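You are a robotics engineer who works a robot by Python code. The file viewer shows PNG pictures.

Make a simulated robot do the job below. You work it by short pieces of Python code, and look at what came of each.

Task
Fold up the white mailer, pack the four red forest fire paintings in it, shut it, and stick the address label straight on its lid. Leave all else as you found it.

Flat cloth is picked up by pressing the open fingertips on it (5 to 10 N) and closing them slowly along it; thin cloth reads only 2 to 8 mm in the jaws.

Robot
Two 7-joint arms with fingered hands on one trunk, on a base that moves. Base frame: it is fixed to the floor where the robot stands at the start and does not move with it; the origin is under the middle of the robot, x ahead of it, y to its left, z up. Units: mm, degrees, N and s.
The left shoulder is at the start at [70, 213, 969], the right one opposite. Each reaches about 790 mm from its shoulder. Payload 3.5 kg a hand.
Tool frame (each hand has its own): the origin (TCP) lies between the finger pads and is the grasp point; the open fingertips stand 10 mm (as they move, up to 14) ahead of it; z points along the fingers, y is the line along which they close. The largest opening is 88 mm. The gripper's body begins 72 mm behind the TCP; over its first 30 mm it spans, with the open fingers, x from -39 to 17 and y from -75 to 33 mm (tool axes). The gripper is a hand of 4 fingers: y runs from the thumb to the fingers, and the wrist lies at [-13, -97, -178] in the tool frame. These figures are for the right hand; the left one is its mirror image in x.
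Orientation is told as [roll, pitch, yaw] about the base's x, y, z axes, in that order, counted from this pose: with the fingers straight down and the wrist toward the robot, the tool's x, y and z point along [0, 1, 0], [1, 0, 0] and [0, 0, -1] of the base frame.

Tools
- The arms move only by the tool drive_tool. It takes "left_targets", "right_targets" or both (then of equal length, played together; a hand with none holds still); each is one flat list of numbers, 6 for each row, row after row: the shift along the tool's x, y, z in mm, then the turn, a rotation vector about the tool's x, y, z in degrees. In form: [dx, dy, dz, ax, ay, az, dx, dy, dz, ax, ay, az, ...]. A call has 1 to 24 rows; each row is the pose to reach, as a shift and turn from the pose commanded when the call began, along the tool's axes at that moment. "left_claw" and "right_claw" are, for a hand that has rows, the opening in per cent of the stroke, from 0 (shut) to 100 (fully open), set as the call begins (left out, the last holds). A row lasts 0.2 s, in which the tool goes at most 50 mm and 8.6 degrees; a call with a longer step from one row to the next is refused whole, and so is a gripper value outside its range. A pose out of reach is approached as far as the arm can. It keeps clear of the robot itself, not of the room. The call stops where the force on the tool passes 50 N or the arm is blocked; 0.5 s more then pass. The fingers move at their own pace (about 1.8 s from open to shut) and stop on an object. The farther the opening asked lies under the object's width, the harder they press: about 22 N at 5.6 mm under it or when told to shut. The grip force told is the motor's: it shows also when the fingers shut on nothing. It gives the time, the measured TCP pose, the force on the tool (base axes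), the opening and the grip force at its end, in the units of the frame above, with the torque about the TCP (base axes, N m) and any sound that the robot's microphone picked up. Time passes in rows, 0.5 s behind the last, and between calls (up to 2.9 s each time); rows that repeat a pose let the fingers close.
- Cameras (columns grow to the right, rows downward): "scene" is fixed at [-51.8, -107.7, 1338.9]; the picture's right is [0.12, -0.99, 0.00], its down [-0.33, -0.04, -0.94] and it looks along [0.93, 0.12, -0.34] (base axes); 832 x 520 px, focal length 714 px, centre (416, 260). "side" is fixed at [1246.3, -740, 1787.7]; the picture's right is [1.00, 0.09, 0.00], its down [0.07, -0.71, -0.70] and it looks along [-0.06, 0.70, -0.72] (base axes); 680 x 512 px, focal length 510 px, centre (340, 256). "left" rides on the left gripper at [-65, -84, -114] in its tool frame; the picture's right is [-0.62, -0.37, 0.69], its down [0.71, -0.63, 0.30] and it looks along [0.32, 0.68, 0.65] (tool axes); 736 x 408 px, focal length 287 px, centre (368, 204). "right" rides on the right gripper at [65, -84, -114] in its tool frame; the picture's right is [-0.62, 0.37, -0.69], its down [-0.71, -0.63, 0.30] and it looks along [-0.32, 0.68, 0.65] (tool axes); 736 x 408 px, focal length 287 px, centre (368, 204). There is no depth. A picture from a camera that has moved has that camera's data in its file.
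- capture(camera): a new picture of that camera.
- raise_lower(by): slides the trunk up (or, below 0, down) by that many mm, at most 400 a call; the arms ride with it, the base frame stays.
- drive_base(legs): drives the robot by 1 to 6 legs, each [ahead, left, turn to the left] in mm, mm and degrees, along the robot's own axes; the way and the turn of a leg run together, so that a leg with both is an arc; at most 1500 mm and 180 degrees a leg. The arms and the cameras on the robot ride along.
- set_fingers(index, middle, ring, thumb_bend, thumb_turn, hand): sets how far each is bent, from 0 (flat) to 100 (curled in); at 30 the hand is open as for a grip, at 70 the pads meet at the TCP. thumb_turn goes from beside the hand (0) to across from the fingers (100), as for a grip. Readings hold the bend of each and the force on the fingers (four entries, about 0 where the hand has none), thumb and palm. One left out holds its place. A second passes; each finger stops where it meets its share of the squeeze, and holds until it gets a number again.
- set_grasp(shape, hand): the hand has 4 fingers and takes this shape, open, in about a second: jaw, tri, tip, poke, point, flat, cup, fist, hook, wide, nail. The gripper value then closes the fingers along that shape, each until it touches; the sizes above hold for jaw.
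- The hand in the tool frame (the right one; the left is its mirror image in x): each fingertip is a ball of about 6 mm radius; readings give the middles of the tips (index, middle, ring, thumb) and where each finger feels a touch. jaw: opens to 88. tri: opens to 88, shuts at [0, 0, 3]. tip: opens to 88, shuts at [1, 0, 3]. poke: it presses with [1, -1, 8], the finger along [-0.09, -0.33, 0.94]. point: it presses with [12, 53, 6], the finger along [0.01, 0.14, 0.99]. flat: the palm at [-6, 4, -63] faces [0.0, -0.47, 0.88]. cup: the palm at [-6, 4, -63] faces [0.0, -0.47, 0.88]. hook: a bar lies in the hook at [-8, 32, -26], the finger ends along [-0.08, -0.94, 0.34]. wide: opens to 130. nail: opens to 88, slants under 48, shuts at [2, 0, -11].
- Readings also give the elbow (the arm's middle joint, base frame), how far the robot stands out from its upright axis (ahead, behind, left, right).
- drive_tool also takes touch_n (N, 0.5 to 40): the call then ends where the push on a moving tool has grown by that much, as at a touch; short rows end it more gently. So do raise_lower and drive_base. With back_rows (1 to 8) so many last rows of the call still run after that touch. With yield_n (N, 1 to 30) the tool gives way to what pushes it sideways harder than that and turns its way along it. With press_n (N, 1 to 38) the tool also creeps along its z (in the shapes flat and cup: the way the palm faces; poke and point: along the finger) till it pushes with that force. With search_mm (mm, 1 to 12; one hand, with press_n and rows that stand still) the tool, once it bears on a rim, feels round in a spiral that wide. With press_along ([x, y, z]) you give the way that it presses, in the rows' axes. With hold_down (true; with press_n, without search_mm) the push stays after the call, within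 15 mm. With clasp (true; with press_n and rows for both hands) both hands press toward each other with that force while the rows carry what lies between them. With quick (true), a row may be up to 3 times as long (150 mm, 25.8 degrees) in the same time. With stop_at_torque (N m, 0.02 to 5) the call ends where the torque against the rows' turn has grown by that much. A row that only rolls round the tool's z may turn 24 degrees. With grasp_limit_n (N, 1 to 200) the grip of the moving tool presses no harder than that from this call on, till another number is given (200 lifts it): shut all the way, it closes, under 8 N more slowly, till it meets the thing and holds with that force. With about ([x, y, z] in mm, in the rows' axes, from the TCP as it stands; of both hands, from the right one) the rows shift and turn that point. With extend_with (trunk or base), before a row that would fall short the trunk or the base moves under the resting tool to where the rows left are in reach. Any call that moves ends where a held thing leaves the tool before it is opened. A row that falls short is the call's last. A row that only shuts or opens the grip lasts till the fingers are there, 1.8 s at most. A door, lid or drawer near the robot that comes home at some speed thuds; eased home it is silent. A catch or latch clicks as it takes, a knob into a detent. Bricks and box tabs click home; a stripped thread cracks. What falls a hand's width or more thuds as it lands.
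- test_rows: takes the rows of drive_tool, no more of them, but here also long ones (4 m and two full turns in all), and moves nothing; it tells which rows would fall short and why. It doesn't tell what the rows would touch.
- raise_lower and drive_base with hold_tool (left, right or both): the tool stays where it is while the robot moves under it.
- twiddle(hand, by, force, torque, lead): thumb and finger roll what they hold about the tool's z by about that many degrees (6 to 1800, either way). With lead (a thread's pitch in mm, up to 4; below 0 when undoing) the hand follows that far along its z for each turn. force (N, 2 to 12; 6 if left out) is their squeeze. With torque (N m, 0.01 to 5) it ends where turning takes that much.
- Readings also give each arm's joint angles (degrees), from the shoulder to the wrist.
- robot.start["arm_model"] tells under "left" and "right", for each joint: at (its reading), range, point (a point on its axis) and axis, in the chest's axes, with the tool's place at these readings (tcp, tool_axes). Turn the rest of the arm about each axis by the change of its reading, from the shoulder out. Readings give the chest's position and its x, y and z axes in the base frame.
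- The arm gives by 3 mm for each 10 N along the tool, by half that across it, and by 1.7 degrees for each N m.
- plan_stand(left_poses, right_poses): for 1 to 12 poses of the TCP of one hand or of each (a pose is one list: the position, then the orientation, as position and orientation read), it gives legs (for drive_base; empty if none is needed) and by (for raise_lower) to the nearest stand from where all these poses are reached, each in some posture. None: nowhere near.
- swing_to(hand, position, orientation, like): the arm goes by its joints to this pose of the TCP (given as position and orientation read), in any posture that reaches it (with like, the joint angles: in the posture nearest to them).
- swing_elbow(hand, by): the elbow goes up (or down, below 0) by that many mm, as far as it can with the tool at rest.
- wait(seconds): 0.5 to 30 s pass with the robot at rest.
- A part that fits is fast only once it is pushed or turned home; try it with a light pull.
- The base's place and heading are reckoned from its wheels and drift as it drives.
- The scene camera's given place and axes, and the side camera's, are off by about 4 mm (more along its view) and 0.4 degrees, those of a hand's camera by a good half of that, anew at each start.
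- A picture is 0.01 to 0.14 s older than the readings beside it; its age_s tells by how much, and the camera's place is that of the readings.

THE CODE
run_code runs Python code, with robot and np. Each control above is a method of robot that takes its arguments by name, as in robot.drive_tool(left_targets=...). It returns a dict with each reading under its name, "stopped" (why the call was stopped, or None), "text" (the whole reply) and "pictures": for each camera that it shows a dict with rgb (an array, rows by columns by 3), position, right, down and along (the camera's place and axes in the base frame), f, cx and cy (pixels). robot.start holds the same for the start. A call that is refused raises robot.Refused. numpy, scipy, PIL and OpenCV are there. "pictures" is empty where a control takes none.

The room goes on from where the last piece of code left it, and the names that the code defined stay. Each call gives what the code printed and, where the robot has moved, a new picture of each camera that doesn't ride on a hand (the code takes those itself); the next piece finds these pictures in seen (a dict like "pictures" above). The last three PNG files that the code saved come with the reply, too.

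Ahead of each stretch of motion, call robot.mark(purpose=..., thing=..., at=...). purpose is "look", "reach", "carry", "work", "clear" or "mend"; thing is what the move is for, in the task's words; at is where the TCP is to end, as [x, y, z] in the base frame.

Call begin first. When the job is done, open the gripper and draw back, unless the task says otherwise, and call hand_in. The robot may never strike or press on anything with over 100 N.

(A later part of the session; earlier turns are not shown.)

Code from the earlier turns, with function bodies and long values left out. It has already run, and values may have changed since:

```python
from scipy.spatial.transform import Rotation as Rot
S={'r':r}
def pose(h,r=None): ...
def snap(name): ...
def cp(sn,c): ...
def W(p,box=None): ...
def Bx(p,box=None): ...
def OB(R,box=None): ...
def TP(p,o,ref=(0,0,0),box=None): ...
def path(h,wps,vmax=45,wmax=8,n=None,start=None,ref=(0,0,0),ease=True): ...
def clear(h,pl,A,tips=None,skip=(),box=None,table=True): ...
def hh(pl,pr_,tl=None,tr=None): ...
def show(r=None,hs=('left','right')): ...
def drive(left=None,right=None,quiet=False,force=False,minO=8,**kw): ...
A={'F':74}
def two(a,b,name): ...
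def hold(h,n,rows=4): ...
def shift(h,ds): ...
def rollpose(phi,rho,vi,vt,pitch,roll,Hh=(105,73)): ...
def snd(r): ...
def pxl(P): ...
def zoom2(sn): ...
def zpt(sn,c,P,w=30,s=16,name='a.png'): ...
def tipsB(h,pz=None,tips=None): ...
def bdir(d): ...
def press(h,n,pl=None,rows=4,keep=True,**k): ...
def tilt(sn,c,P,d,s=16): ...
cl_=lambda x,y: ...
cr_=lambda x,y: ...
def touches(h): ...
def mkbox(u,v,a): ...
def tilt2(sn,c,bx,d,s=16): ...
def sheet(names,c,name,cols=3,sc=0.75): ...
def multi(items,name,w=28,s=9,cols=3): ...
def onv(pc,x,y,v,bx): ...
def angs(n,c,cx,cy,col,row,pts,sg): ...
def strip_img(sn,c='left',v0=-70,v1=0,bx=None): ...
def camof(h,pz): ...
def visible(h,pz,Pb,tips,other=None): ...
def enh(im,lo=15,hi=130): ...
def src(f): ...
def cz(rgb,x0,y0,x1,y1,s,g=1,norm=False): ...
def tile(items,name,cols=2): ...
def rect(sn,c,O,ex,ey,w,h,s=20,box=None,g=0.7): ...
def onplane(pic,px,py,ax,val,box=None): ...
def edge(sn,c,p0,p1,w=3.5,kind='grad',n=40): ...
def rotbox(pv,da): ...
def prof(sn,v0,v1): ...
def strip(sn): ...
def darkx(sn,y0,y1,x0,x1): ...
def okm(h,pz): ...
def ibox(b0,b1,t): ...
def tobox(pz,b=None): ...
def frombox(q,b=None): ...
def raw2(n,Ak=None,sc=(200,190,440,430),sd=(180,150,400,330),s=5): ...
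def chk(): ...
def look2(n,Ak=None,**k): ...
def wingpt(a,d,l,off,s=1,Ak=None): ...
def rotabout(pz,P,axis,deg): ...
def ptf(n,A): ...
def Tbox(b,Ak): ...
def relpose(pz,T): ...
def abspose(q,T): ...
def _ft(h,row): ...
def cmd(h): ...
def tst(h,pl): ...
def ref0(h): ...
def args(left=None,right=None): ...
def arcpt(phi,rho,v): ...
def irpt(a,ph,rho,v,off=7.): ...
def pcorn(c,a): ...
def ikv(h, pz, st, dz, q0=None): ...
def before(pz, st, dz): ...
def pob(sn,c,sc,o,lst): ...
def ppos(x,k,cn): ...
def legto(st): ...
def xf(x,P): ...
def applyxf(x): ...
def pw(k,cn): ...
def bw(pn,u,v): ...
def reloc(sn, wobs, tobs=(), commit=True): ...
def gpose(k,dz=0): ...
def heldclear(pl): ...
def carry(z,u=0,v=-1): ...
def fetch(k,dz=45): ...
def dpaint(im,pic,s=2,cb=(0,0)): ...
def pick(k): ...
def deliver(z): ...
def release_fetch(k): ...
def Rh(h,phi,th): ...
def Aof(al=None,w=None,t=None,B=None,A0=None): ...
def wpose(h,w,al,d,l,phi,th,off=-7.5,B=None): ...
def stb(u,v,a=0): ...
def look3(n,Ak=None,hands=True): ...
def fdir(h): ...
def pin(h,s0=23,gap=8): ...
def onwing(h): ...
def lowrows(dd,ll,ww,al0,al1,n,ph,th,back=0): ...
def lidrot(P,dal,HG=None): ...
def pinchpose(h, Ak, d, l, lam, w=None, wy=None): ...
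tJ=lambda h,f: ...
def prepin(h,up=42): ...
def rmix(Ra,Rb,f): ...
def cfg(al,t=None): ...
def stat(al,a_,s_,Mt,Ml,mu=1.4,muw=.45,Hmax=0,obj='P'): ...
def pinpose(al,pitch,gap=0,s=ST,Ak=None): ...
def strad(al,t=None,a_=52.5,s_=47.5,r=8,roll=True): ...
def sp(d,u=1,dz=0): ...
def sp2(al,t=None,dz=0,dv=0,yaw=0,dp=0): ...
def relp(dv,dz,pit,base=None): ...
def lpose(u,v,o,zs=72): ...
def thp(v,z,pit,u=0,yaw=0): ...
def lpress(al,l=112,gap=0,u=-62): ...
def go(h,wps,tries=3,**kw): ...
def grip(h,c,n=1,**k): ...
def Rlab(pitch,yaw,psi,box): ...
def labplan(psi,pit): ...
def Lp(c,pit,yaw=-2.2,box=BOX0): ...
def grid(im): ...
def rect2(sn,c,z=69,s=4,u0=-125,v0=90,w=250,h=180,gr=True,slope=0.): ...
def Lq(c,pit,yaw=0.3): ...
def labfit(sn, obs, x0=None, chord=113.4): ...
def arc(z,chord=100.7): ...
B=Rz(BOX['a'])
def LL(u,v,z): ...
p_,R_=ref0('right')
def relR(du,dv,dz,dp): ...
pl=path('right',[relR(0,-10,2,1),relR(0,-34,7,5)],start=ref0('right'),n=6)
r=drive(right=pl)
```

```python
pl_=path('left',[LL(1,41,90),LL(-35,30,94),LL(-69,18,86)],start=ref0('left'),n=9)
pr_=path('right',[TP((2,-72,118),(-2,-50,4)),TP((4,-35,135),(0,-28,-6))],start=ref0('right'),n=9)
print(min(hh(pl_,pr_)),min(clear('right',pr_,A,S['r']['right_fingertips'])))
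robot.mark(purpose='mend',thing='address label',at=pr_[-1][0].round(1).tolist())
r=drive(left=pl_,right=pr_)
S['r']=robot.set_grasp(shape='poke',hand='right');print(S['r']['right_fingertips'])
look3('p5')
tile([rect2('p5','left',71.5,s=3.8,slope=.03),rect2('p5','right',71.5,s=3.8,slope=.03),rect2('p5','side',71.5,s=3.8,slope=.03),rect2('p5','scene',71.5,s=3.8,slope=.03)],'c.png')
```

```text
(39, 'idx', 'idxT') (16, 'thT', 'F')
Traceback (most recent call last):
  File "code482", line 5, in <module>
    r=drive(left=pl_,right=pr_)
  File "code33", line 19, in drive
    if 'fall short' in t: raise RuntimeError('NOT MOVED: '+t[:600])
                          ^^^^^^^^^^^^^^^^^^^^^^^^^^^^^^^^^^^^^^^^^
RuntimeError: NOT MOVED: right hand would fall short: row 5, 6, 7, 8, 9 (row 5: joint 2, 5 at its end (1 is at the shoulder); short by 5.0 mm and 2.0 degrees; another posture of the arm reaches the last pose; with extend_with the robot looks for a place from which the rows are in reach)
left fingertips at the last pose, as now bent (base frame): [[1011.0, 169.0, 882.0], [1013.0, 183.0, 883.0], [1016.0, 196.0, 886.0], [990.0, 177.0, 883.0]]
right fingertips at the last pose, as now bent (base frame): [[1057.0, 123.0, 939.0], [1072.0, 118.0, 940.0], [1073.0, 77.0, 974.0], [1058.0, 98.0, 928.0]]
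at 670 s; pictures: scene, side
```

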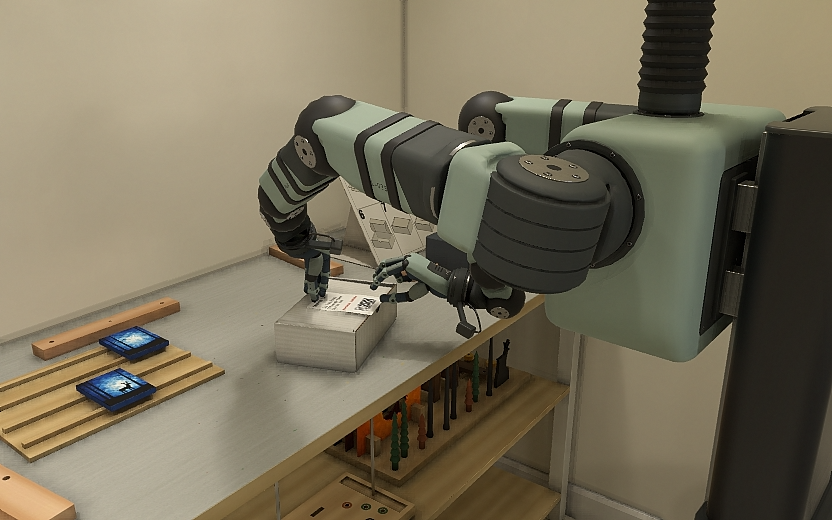

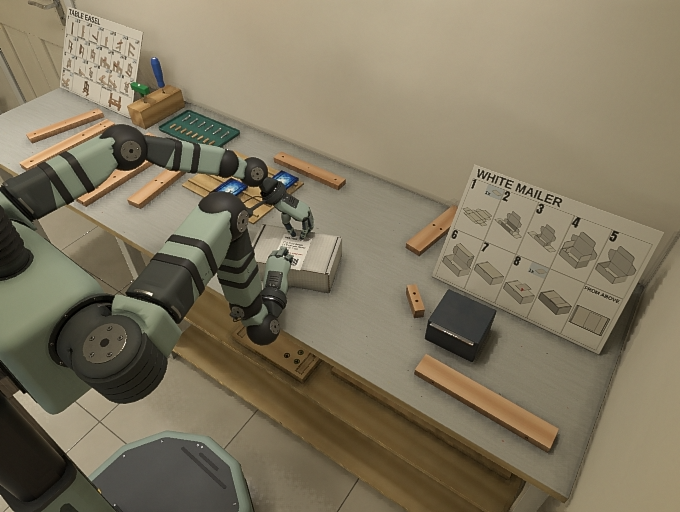

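```python
cands={}
for nm,w in dict(a=[TP((8,-72,116),(0,-52,-8)),TP((8,-35,130),(0,-30,-20))],b=[TP((12,-66,116),(0,-55,-15)),TP((8,-35,128),(0,-32,-28))],c=[TP((4,-62,118),(0,-56,-4)),TP((4,-20,125),(0,-32,-14))]).items():
    pr_=path('right',w,start=ref0('right'),n=10);cands[nm]=pr_
    o=OB(w[-1][1])
    ext=[TP((0,-45,78),o),TP((0,50,80),o),TP((-26,50,80),o),TP((-26,-45,78),o),TP((26,-45,78),o),TP((26,50,80),o)]
    print(nm,robot.test_rows(**args(None,pr_+ext))['text'][:220],min(clear('right',pr_,A,S['r']['right_fingertips'])))
```

```text
a every row is in reach
right fingertips at the last pose, as now bent (base frame): [[1099.0, 203.0, 884.0], [1113.0, 194.0, 885.0], [1103.0, 153.0, 919.0], [1094.0, 178.0, 873.0]] (15, 'thT', 'F')
b every row is in reach
right fingertips at the last pose, as now bent (base frame): [[1101.0, 202.0, 885.0], [1113.0, 192.0, 886.0], [1097.0, 152.0, 918.0], [1093.0, 180.0, 873.0]] (14, 'thT', 'F')
c every row is in reach
right fingertips at the last pose, as now bent (base frame): [[1098.0, 202.0, 885.0], [1112.0, 195.0, 886.0], [1106.0, 152.0, 918.0], [1095.0, 178.0, 873.0]] (16, 'thT', 'F')
at 670 s; pictures: scene, side
```

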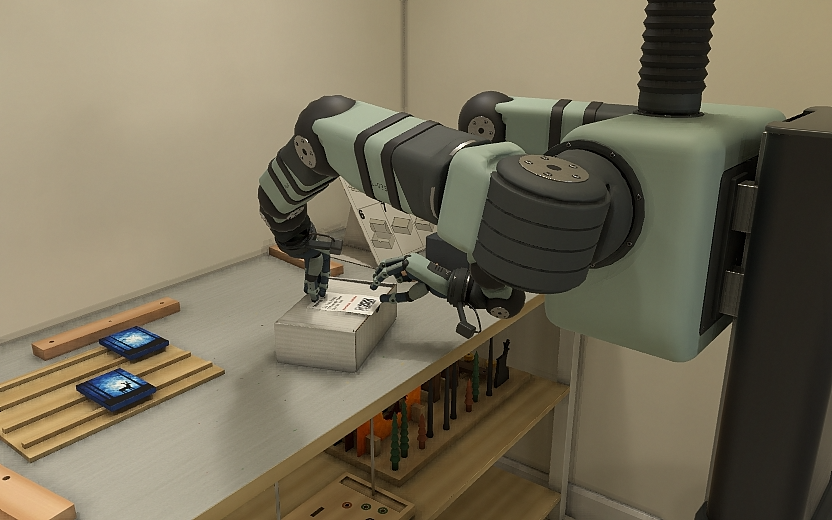

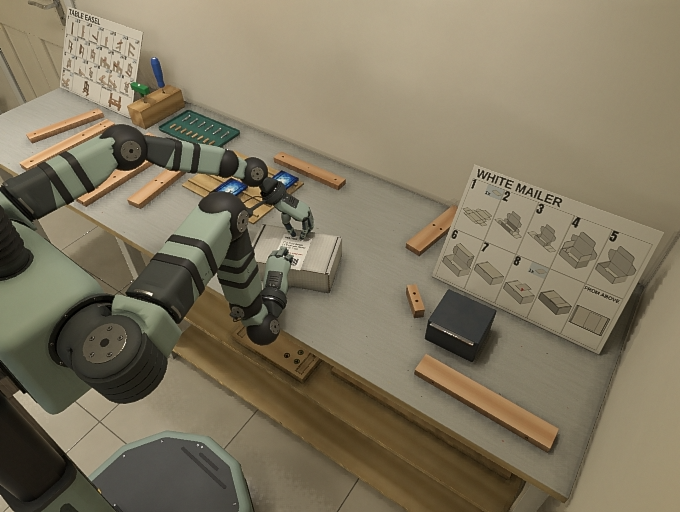

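```python
pr_=cands['c'];pl_=path('left',[LL(1,41,90),LL(-38,32,94),LL(-75,22,85)],start=ref0('left'),n=10)
print(min(hh(pl_,pr_)))
robot.mark(purpose='mend',thing='address label',at=pr_[-1][0].round(1).tolist())
r=drive(left=pl_,right=pr_)
S['r']=robot.set_grasp(shape='poke',hand='right');print(S['r']['right_fingertips'])
look3('p5')
tile([rect2('p5','left',71.5,s=3.8,slope=.03),rect2('p5','right',71.5,s=3.8,slope=.03),rect2('p5','side',71.5,s=3.8,slope=.03),rect2('p5','scene',71.5,s=3.8,slope=.03)],'c.png')
```

```text
(39, 'idx', 'idx')
t 673.0 stopped None {}
left tcp [-75.4  22.9  84.5] ori [  1.5  -1.  -87.8] F [0.2 0.1 0.9] w 9.2 ff [0.0, 0.1, 0.0, 0.1, 0.0, 0.0] 
   idx [-64.3  17.8  82. ] th [-86.7  22.4  81.6] q [114   2  14  77 -19 -16 -54]
right tcp [  2.8 -19.9 125.1] ori [ -0.1 -32.1 -13.7] F [-0.6 -0.5 -0.2] w 13.5 ff [0.0, 0.1, 0.0, 0.1, 0.0, 0.0] 
   idx [ -2.8  -5.5 128.2] th [  1.2 -31.4 116. ] q [125 -19  13 111  20  55  20]
{"left joints allow a turn about the tool's z of": [50.0, -80.0], "right joints allow a turn about the tool's z of": [240.0, 0.0], 'stops so far': 1}
[[2.0, 2.2, 3.0], [-7.8, -3.6, -36.5], [-22.0, -5.5, -42.5], [10.5, -0.1, -30.2]]
at 675 s; pictures: scene, side, b.png, a.png, c.png
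```

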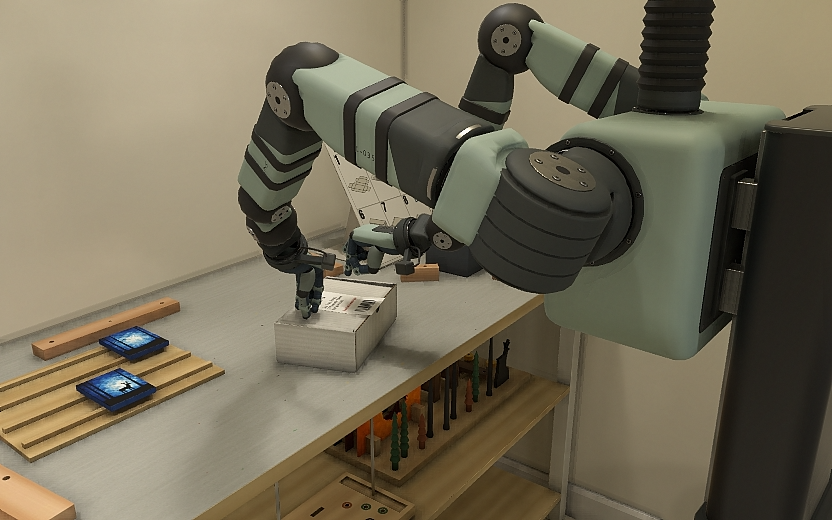

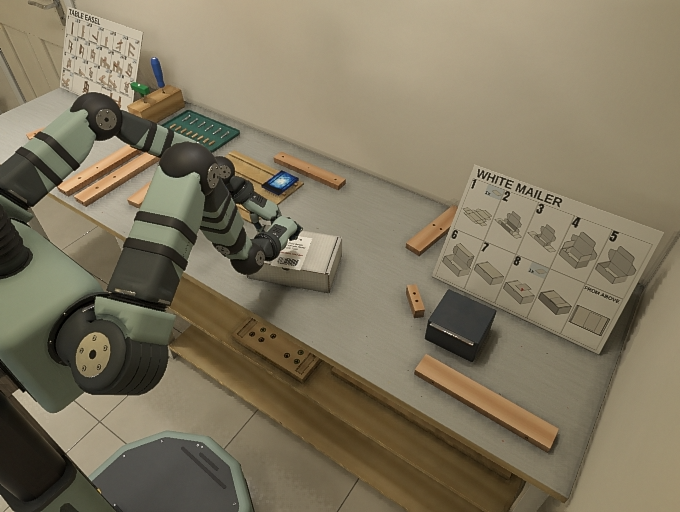

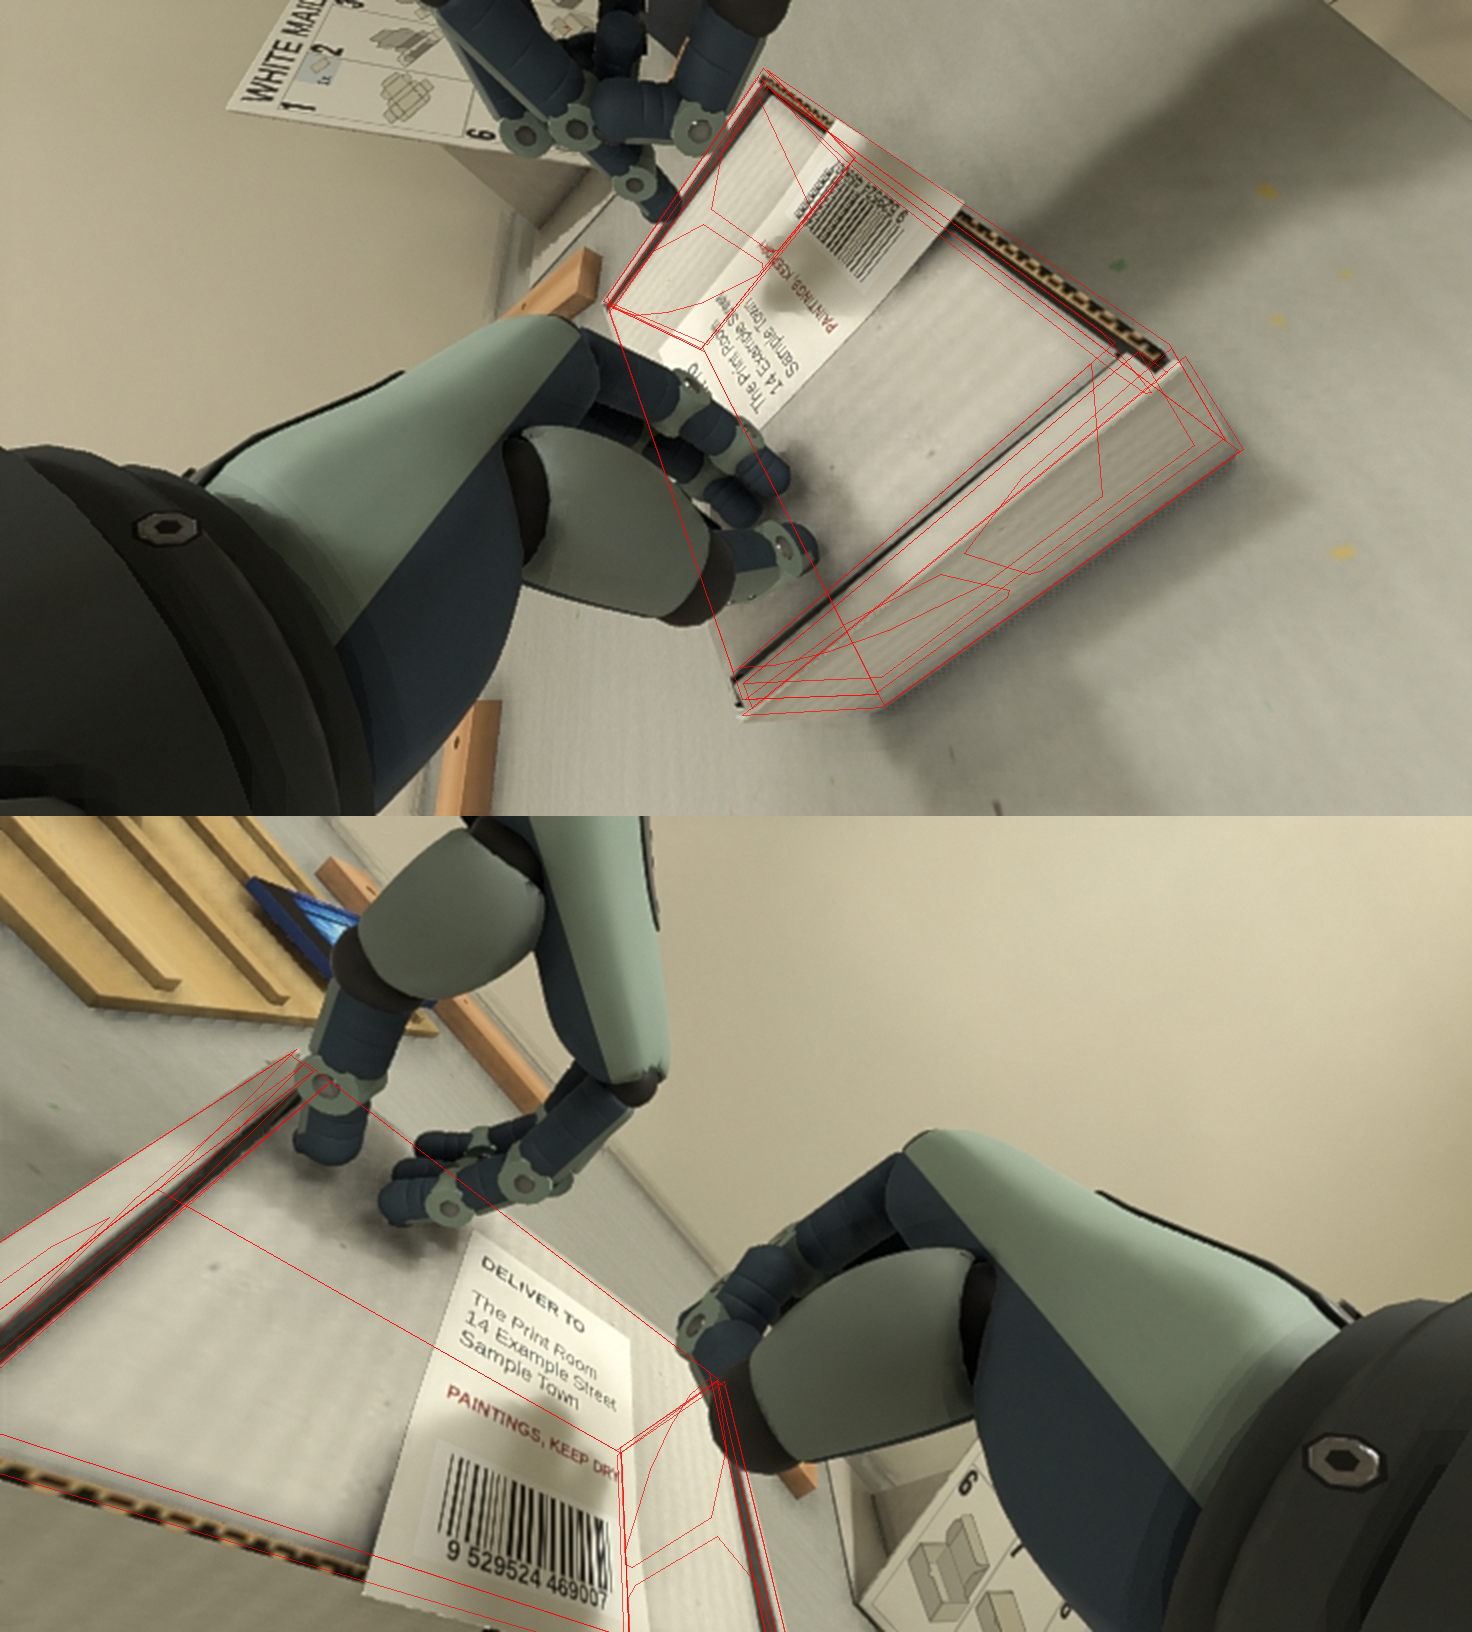

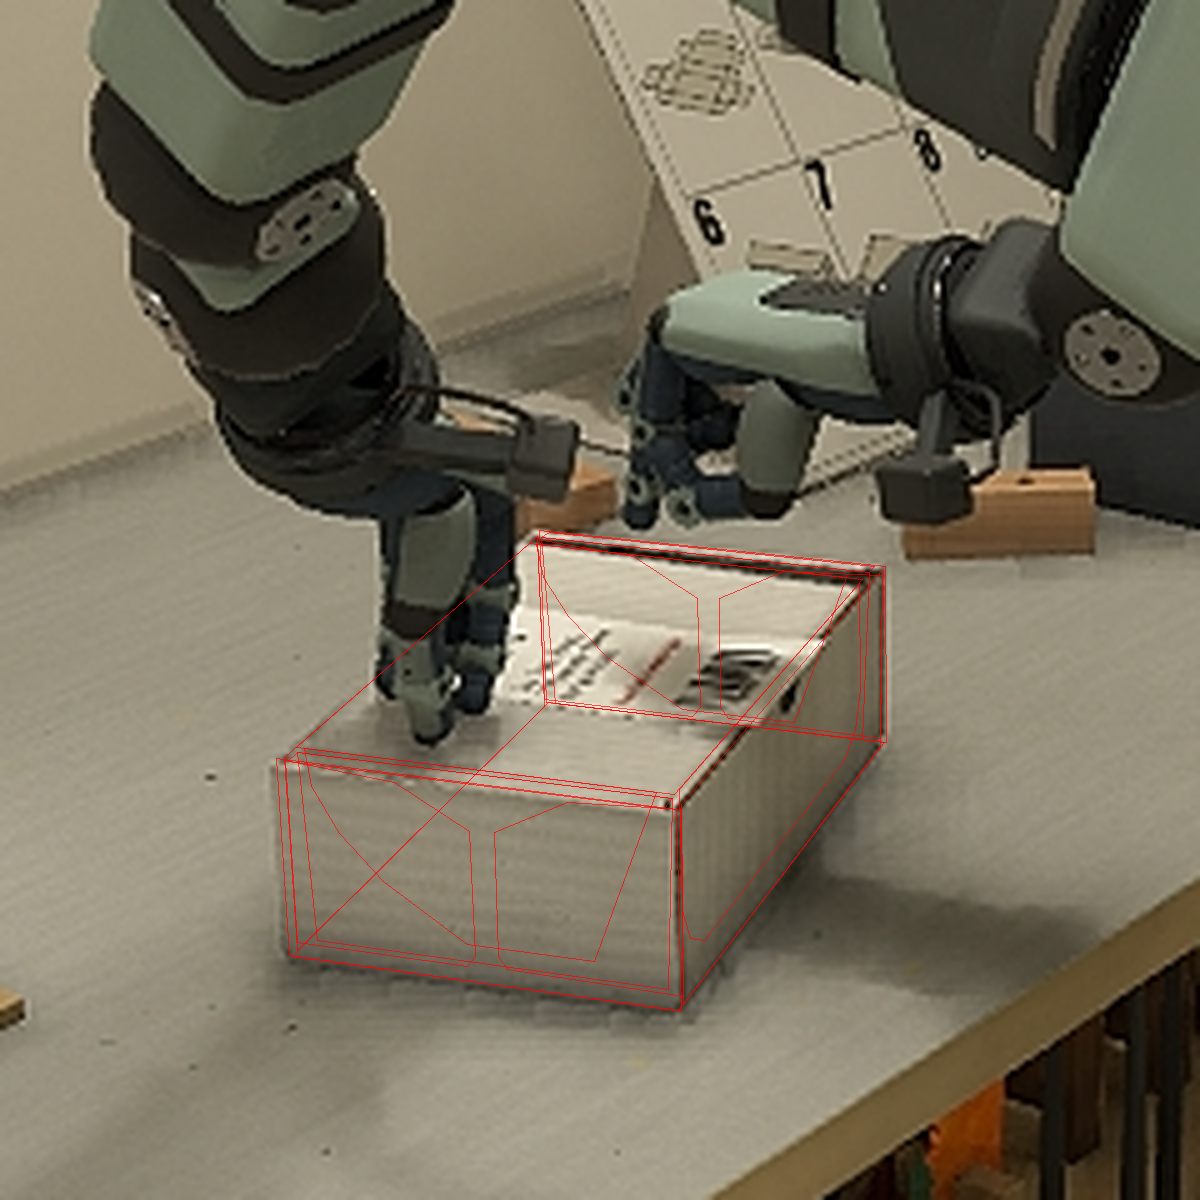

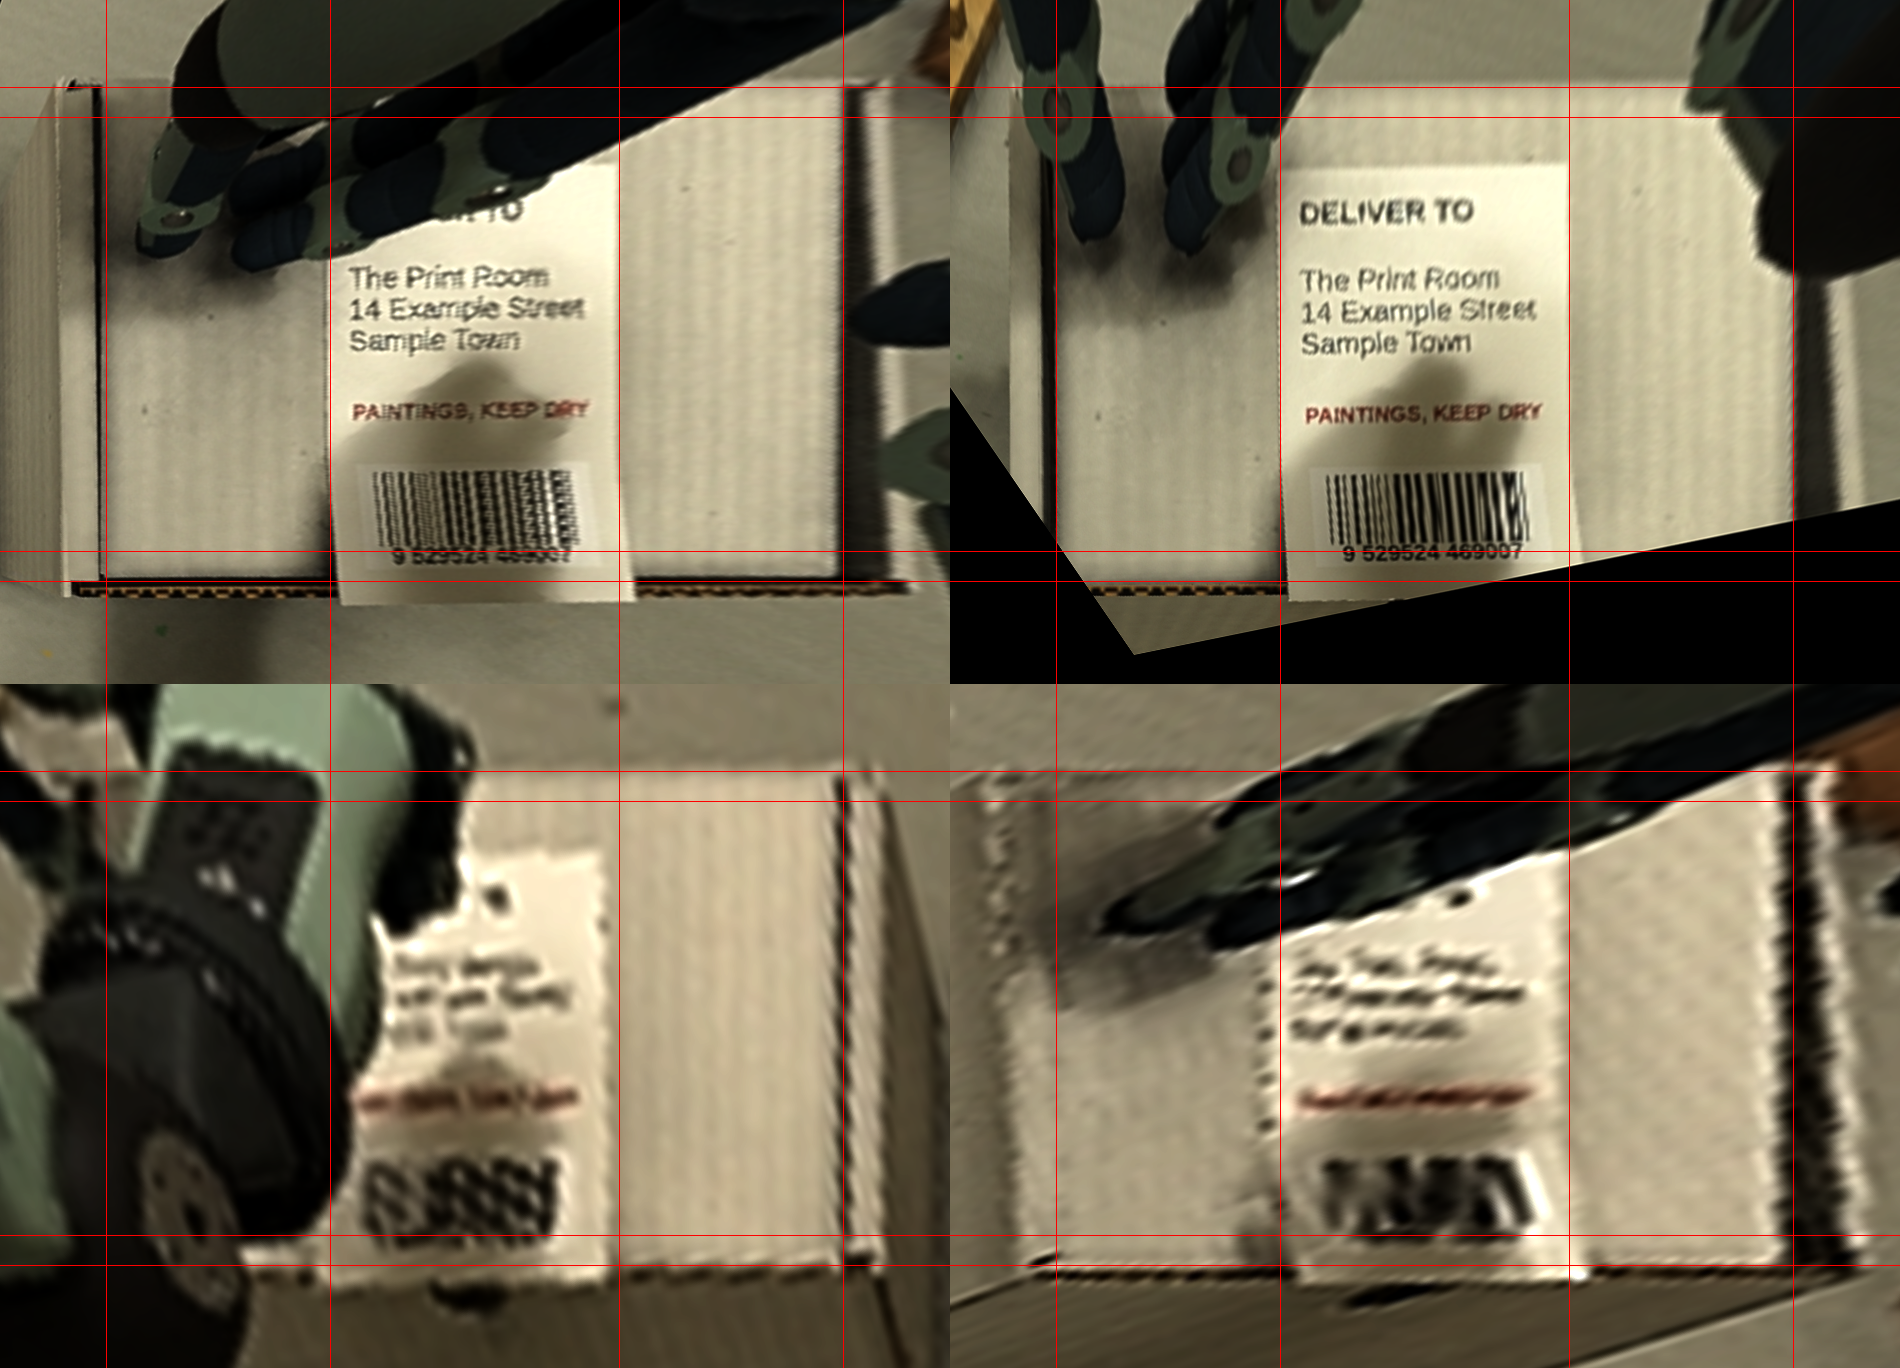

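```python
TIP=np.array([2.0,2.2,3.0]);oK=(0,-33,-14)
def RK(u,v,z): return TP((u,v,z),oK,ref=TIP)
robot.mark(purpose='mend',thing='address label',at=RK(-1,22,77)[0].round(1).tolist())
pr_=path('right',[RK(-1,12,98),RK(-1,22,80)],start=ref0('right'),vmax=18)
pl_=path('left',[LL(-76,22,81.5)],start=ref0('left'),n=len(pr_))
print(min(hh(pl_,pr_)))
r=drive(left=pl_,right=pr_)
hold('left',6,rows=4)
def tipb(h,i=0):
    p,R=pose(h);return Bx(p+R@np.array(S['r'][h+'_fingertips'][i])).round(1)
print(tipb('right'))
```

```text
(25, 'idx', 'thT')
t 676.1 stopped None {}
left tcp [-76.   21.6  81.6] ori [  2.   -0.9 -88.3] F [-0.2  0.4  1.3] w 9.2 ff [0.0, 0.0, 0.0, 0.0, 0.1, 0.0] 
   idx [-64.9  16.4  79. ] th [-87.3  21.3  78.7] q [114   2  14  78 -19 -15 -54]
right tcp [-2.3 16.3 82.4] ori [ -0.3 -32.8 -13.9] F [ 0.5  0.8 -0.5] w 0.0 ff [0.0, 0.1, 0.0, 0.0, 0.0, 0.1] 
   idx [-3.8 18.  79.9] th [-12.1  -2.7 109. ] q [112 -12  18  97  19  55   6]
{"left joints allow a turn about the tool's z of": [50.0, -90.0], "right joints allow a turn about the tool's z of": [60.0, -10.0], 'stops so far': 1}
t 677.4 stopped None {}
left tcp [-74.6  21.9  78.7] ori [  2.   -0.8 -88.3] F [-1.9 -0.9  5.8] w 8.8 ff [0.1, 0.1, 0.0, 0.1, 6.0, 0.0] 
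   idx [-63.5  16.7  76.1] th [-85.9  21.6  75.8] q [114   2  14  77 -19 -15 -54]
{'left_mean force': [-1.28, 0.06, 4.83], 'left_still pressing with': 6, 'left_touch': [None, None, None, [-2.7, -14.0, 10.1]], 'right_mean force': [-0.02, -0.07, 0.13], "left joints allow a turn about the tool's z of": [50.0, -60.0], 'stops so far': 1}
[-3.6 18.  80.1]
at 677 s; pictures: scene, side
```

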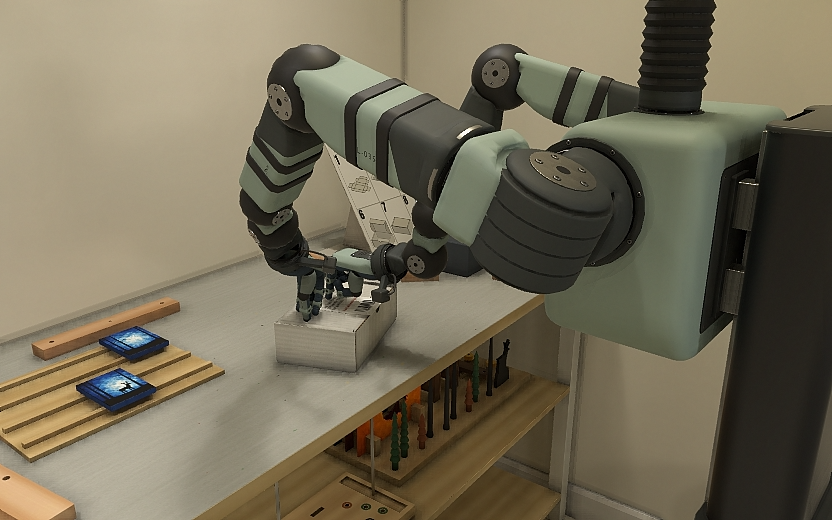

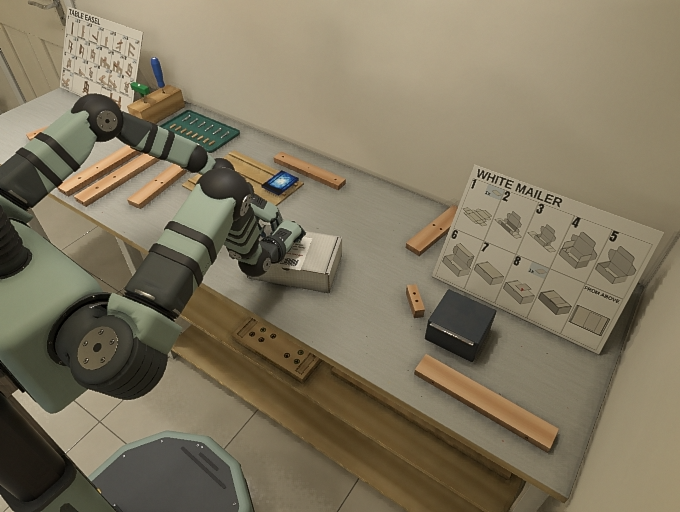

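```python
print(S['r']['right_fingertips'])
r=press('right',1.5,rows=4,keep=False);show(r,['right','left']);print(tipb('right'),r['right_fingertips'])
snap('p6');tile([cz(cp('p6','left')['rgb'],290,40,490,240,4),cz(cp('p6','right')['rgb'],200,170,420,370,4),cz(cp('p6','scene')['rgb'],290,250,400,330,8),rect2('p6','right',71.5,s=3.8,slope=.03)],'b.png')
```

```text
[[1.8, -0.3, 2.7], [-7.9, -3.3, -39.0], [-21.5, -5.1, -46.2], [4.7, -3.1, -33.7]]
t 678.4 stopped None {}
right tcp [ 0.7 18.4 79.7] ori [ -0.3 -33.  -14. ] F [-0.6 -0.6  0.2] w 0.0 ff [0.0, 0.0, 0.0, 0.0, 0.0, 0.0] 
   idx [-0.7 20.  77.2] th [ -9.1  -0.7 106.2] q [112 -12  17  96  18  55   6]
left tcp [-74.8  22.2  78.7] ori [  2.   -0.9 -88.3] F [-1.4  0.   5.8] w 8.6 ff [0.1, 0.0, 0.0, 0.0, 5.8, 0.0] 
   idx [-63.7  17.   76.1] th [-86.   21.8  75.8] q [114   2  14  77 -19 -15 -54]
{'left_mean force': [-1.49, 0.51, 5.87], 'left_still pressing with': 6, 'left_touch': [None, None, None, [-3.2, -13.9, 10.1]], 'right_mean force': [-0.09, -0.15, -0.13], "right joints allow a turn about the tool's z of": [60.0, -10.0], 'stops so far': 1}
[-0.7 20.  77.2] [[1.8, -0.3, 2.7], [-7.9, -3.3, -39.0], [-21.5, -5.1, -46.2], [4.7, -3.1, -33.7]]
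at 678 s; pictures: scene, side, b.png
```

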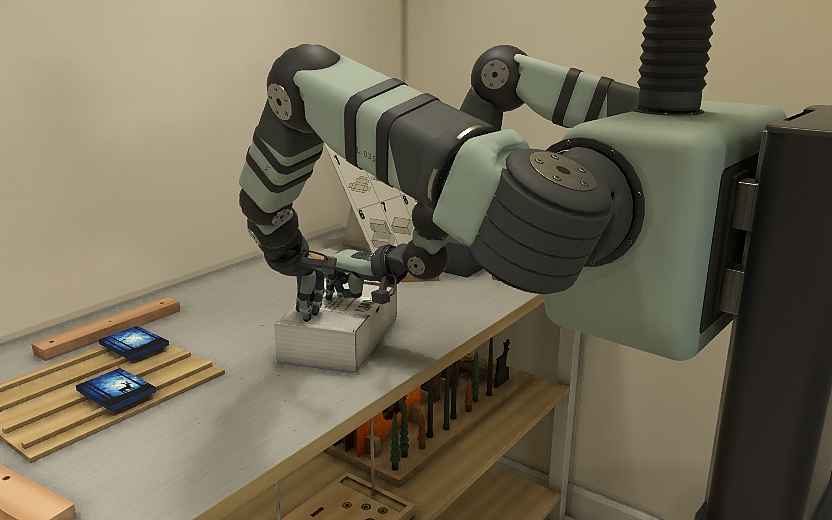

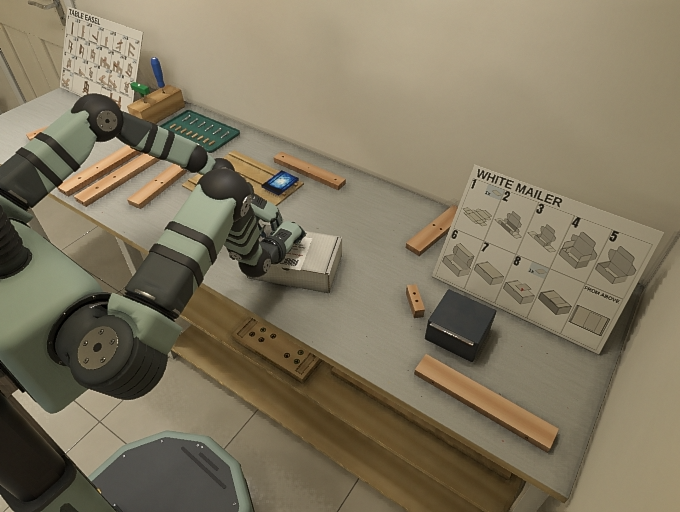

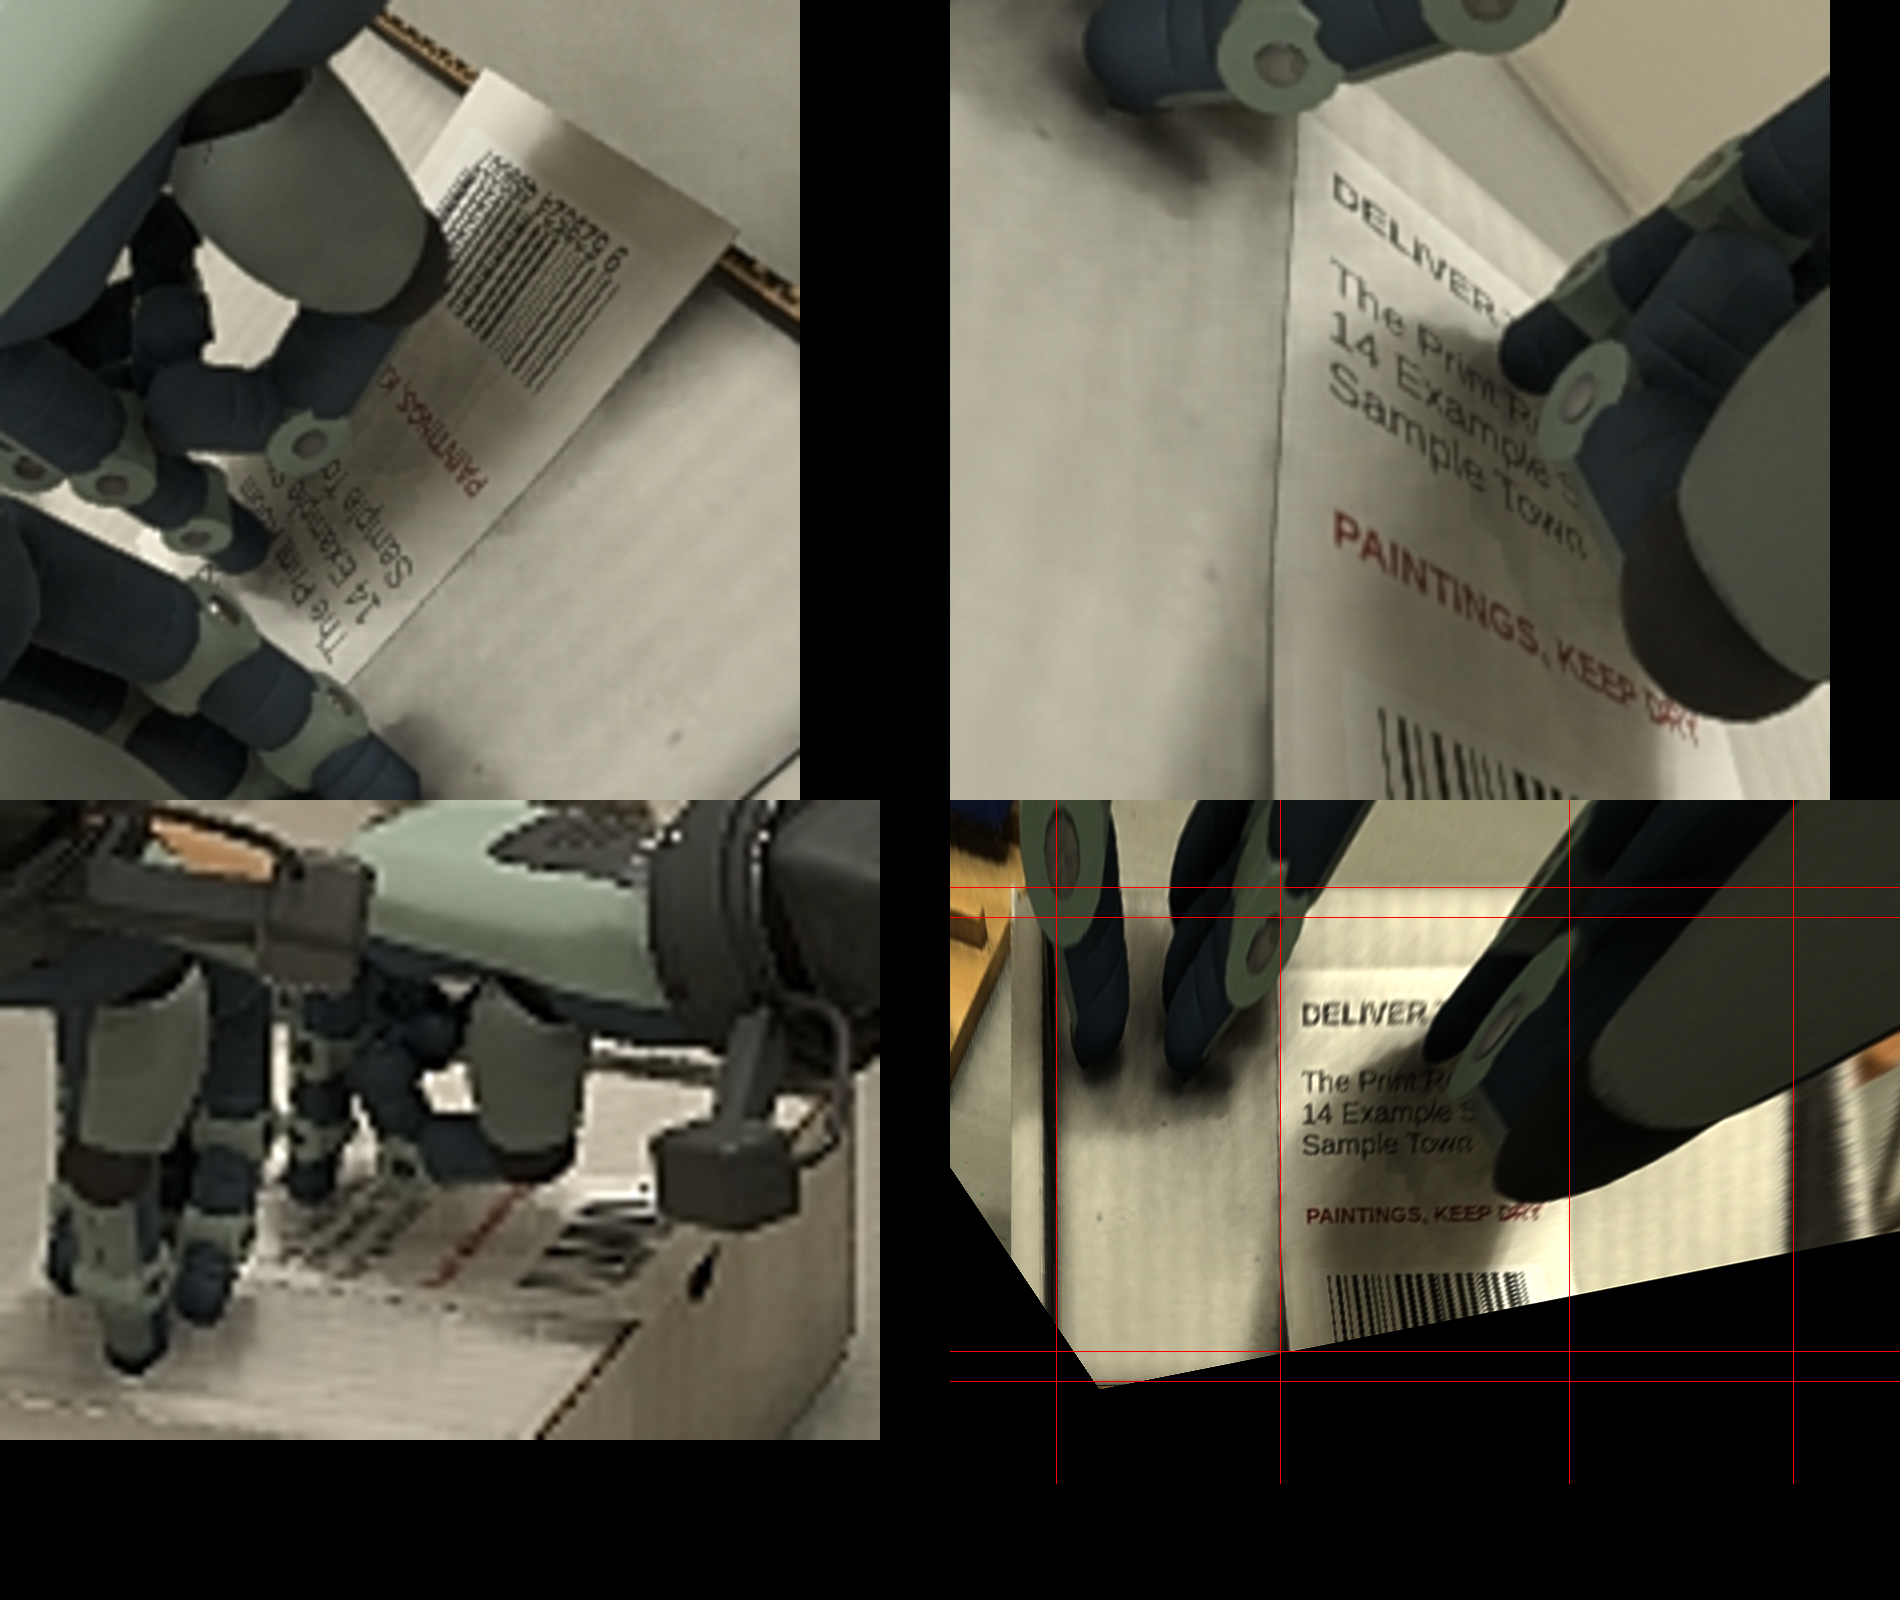

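```python
r=press('right',1.5,rows=5,keep=False);show(r,['right']);print(tipb('right'),r['right_fingertips'])
```

```text
t 679.9 stopped None {}
right tcp [-0.1 17.2 77.5] ori [ -0.3 -33.  -14. ] F [-0.6 -0.2  0.6] w 0.0 ff [0.9, 0.0, 0.1, 0.0, 0.0, 0.1] 
   idx [-1.6 18.8 75. ] th [-10.   -1.9 104. ] q [111 -12  17  96  18  55   6]
{'left_mean force': [-1.58, 0.24, 5.57], 'left_still pressing with': 6, 'left_touch': [None, None, None, [-2.3, -12.1, 10.3]], 'right_mean force': [0.0, 0.16, 0.31], 'right_touch': [[1.8, -2.0, 7.0], None, None, None], "right joints allow a turn about the tool's z of": [60.0, -10.0], 'stops so far': 1}
[-1.6 18.8 75. ] [[1.8, -0.3, 2.7], [-7.9, -3.3, -39.0], [-21.5, -5.1, -46.2], [4.7, -3.1, -33.7]]
at 680 s; pictures: scene, side
```

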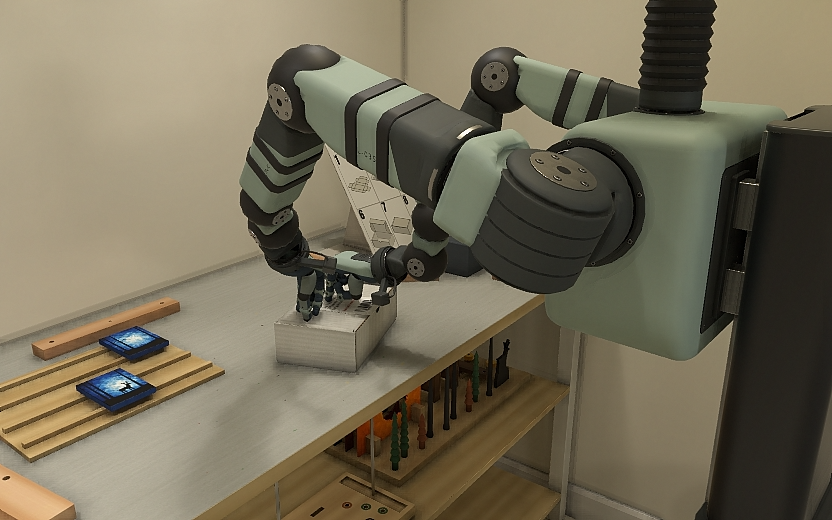

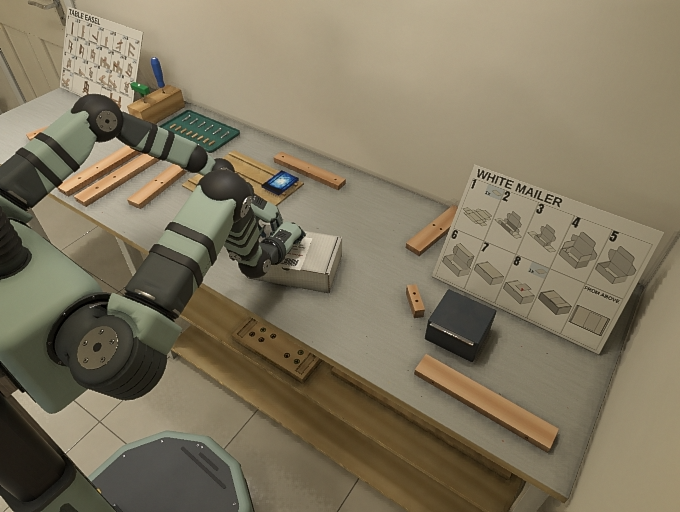

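```python
pl=shift('right',[(0,13*k/7,.03*13*k/7) for k in range(1,8)])
robot.mark(purpose='mend',thing='address label',at=pl[-1][0].round(1).tolist())
r=press('right',1.5,pl=pl,keep=False);show(r,['right','left']);print(tipb('right'),r['right_fingertips'])
snap('p7');tile([rect2('p6','left',71.5,s=3.8,slope=.03),rect2('p7','left',71.5,s=3.8,slope=.03),rect2('p6','right',71.5,s=3.8,slope=.03),rect2('p7','right',71.5,s=3.8,slope=.03)],'b.png')
```

```text
t 681.8 stopped None {}
right tcp [-1.9 30.6 76.1] ori [ -0.2 -33.  -14. ] F [-1.3  0.4  1.3] w 0.0 ff [1.2, 0.1, 0.1, 0.0, 0.0, 0.0] 
   idx [-1.7 33.5 75.1] th [-11.7  11.5 102.6] q [110 -13  17  93  18  53   6]
left tcp [-74.7  22.   78.7] ori [  2.   -0.9 -88.3] F [-0.5 -0.4  5.9] w 8.3 ff [0.0, 0.1, 0.1, 0.0, 5.8, 0.1] 
   idx [-63.6  16.8  76.1] th [-84.4  21.4  75.7] q [114   2  14  77 -19 -15 -54]
{'left_still pressing with': 6, 'left_touch': [None, None, None, [-3.1, -13.3, 10.3]], 'right_touch': [[2.3, 0.2, 6.7], None, None, None], "right joints allow a turn about the tool's z of": [60.0, -10.0], 'stops so far': 1}
[-1.7 33.5 75.1] [[0.5, 1.9, 2.4], [-7.9, -3.3, -39.0], [-21.5, -5.1, -46.2], [4.7, -3.1, -33.7]]
at 682 s; pictures: scene, side, b.png
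```

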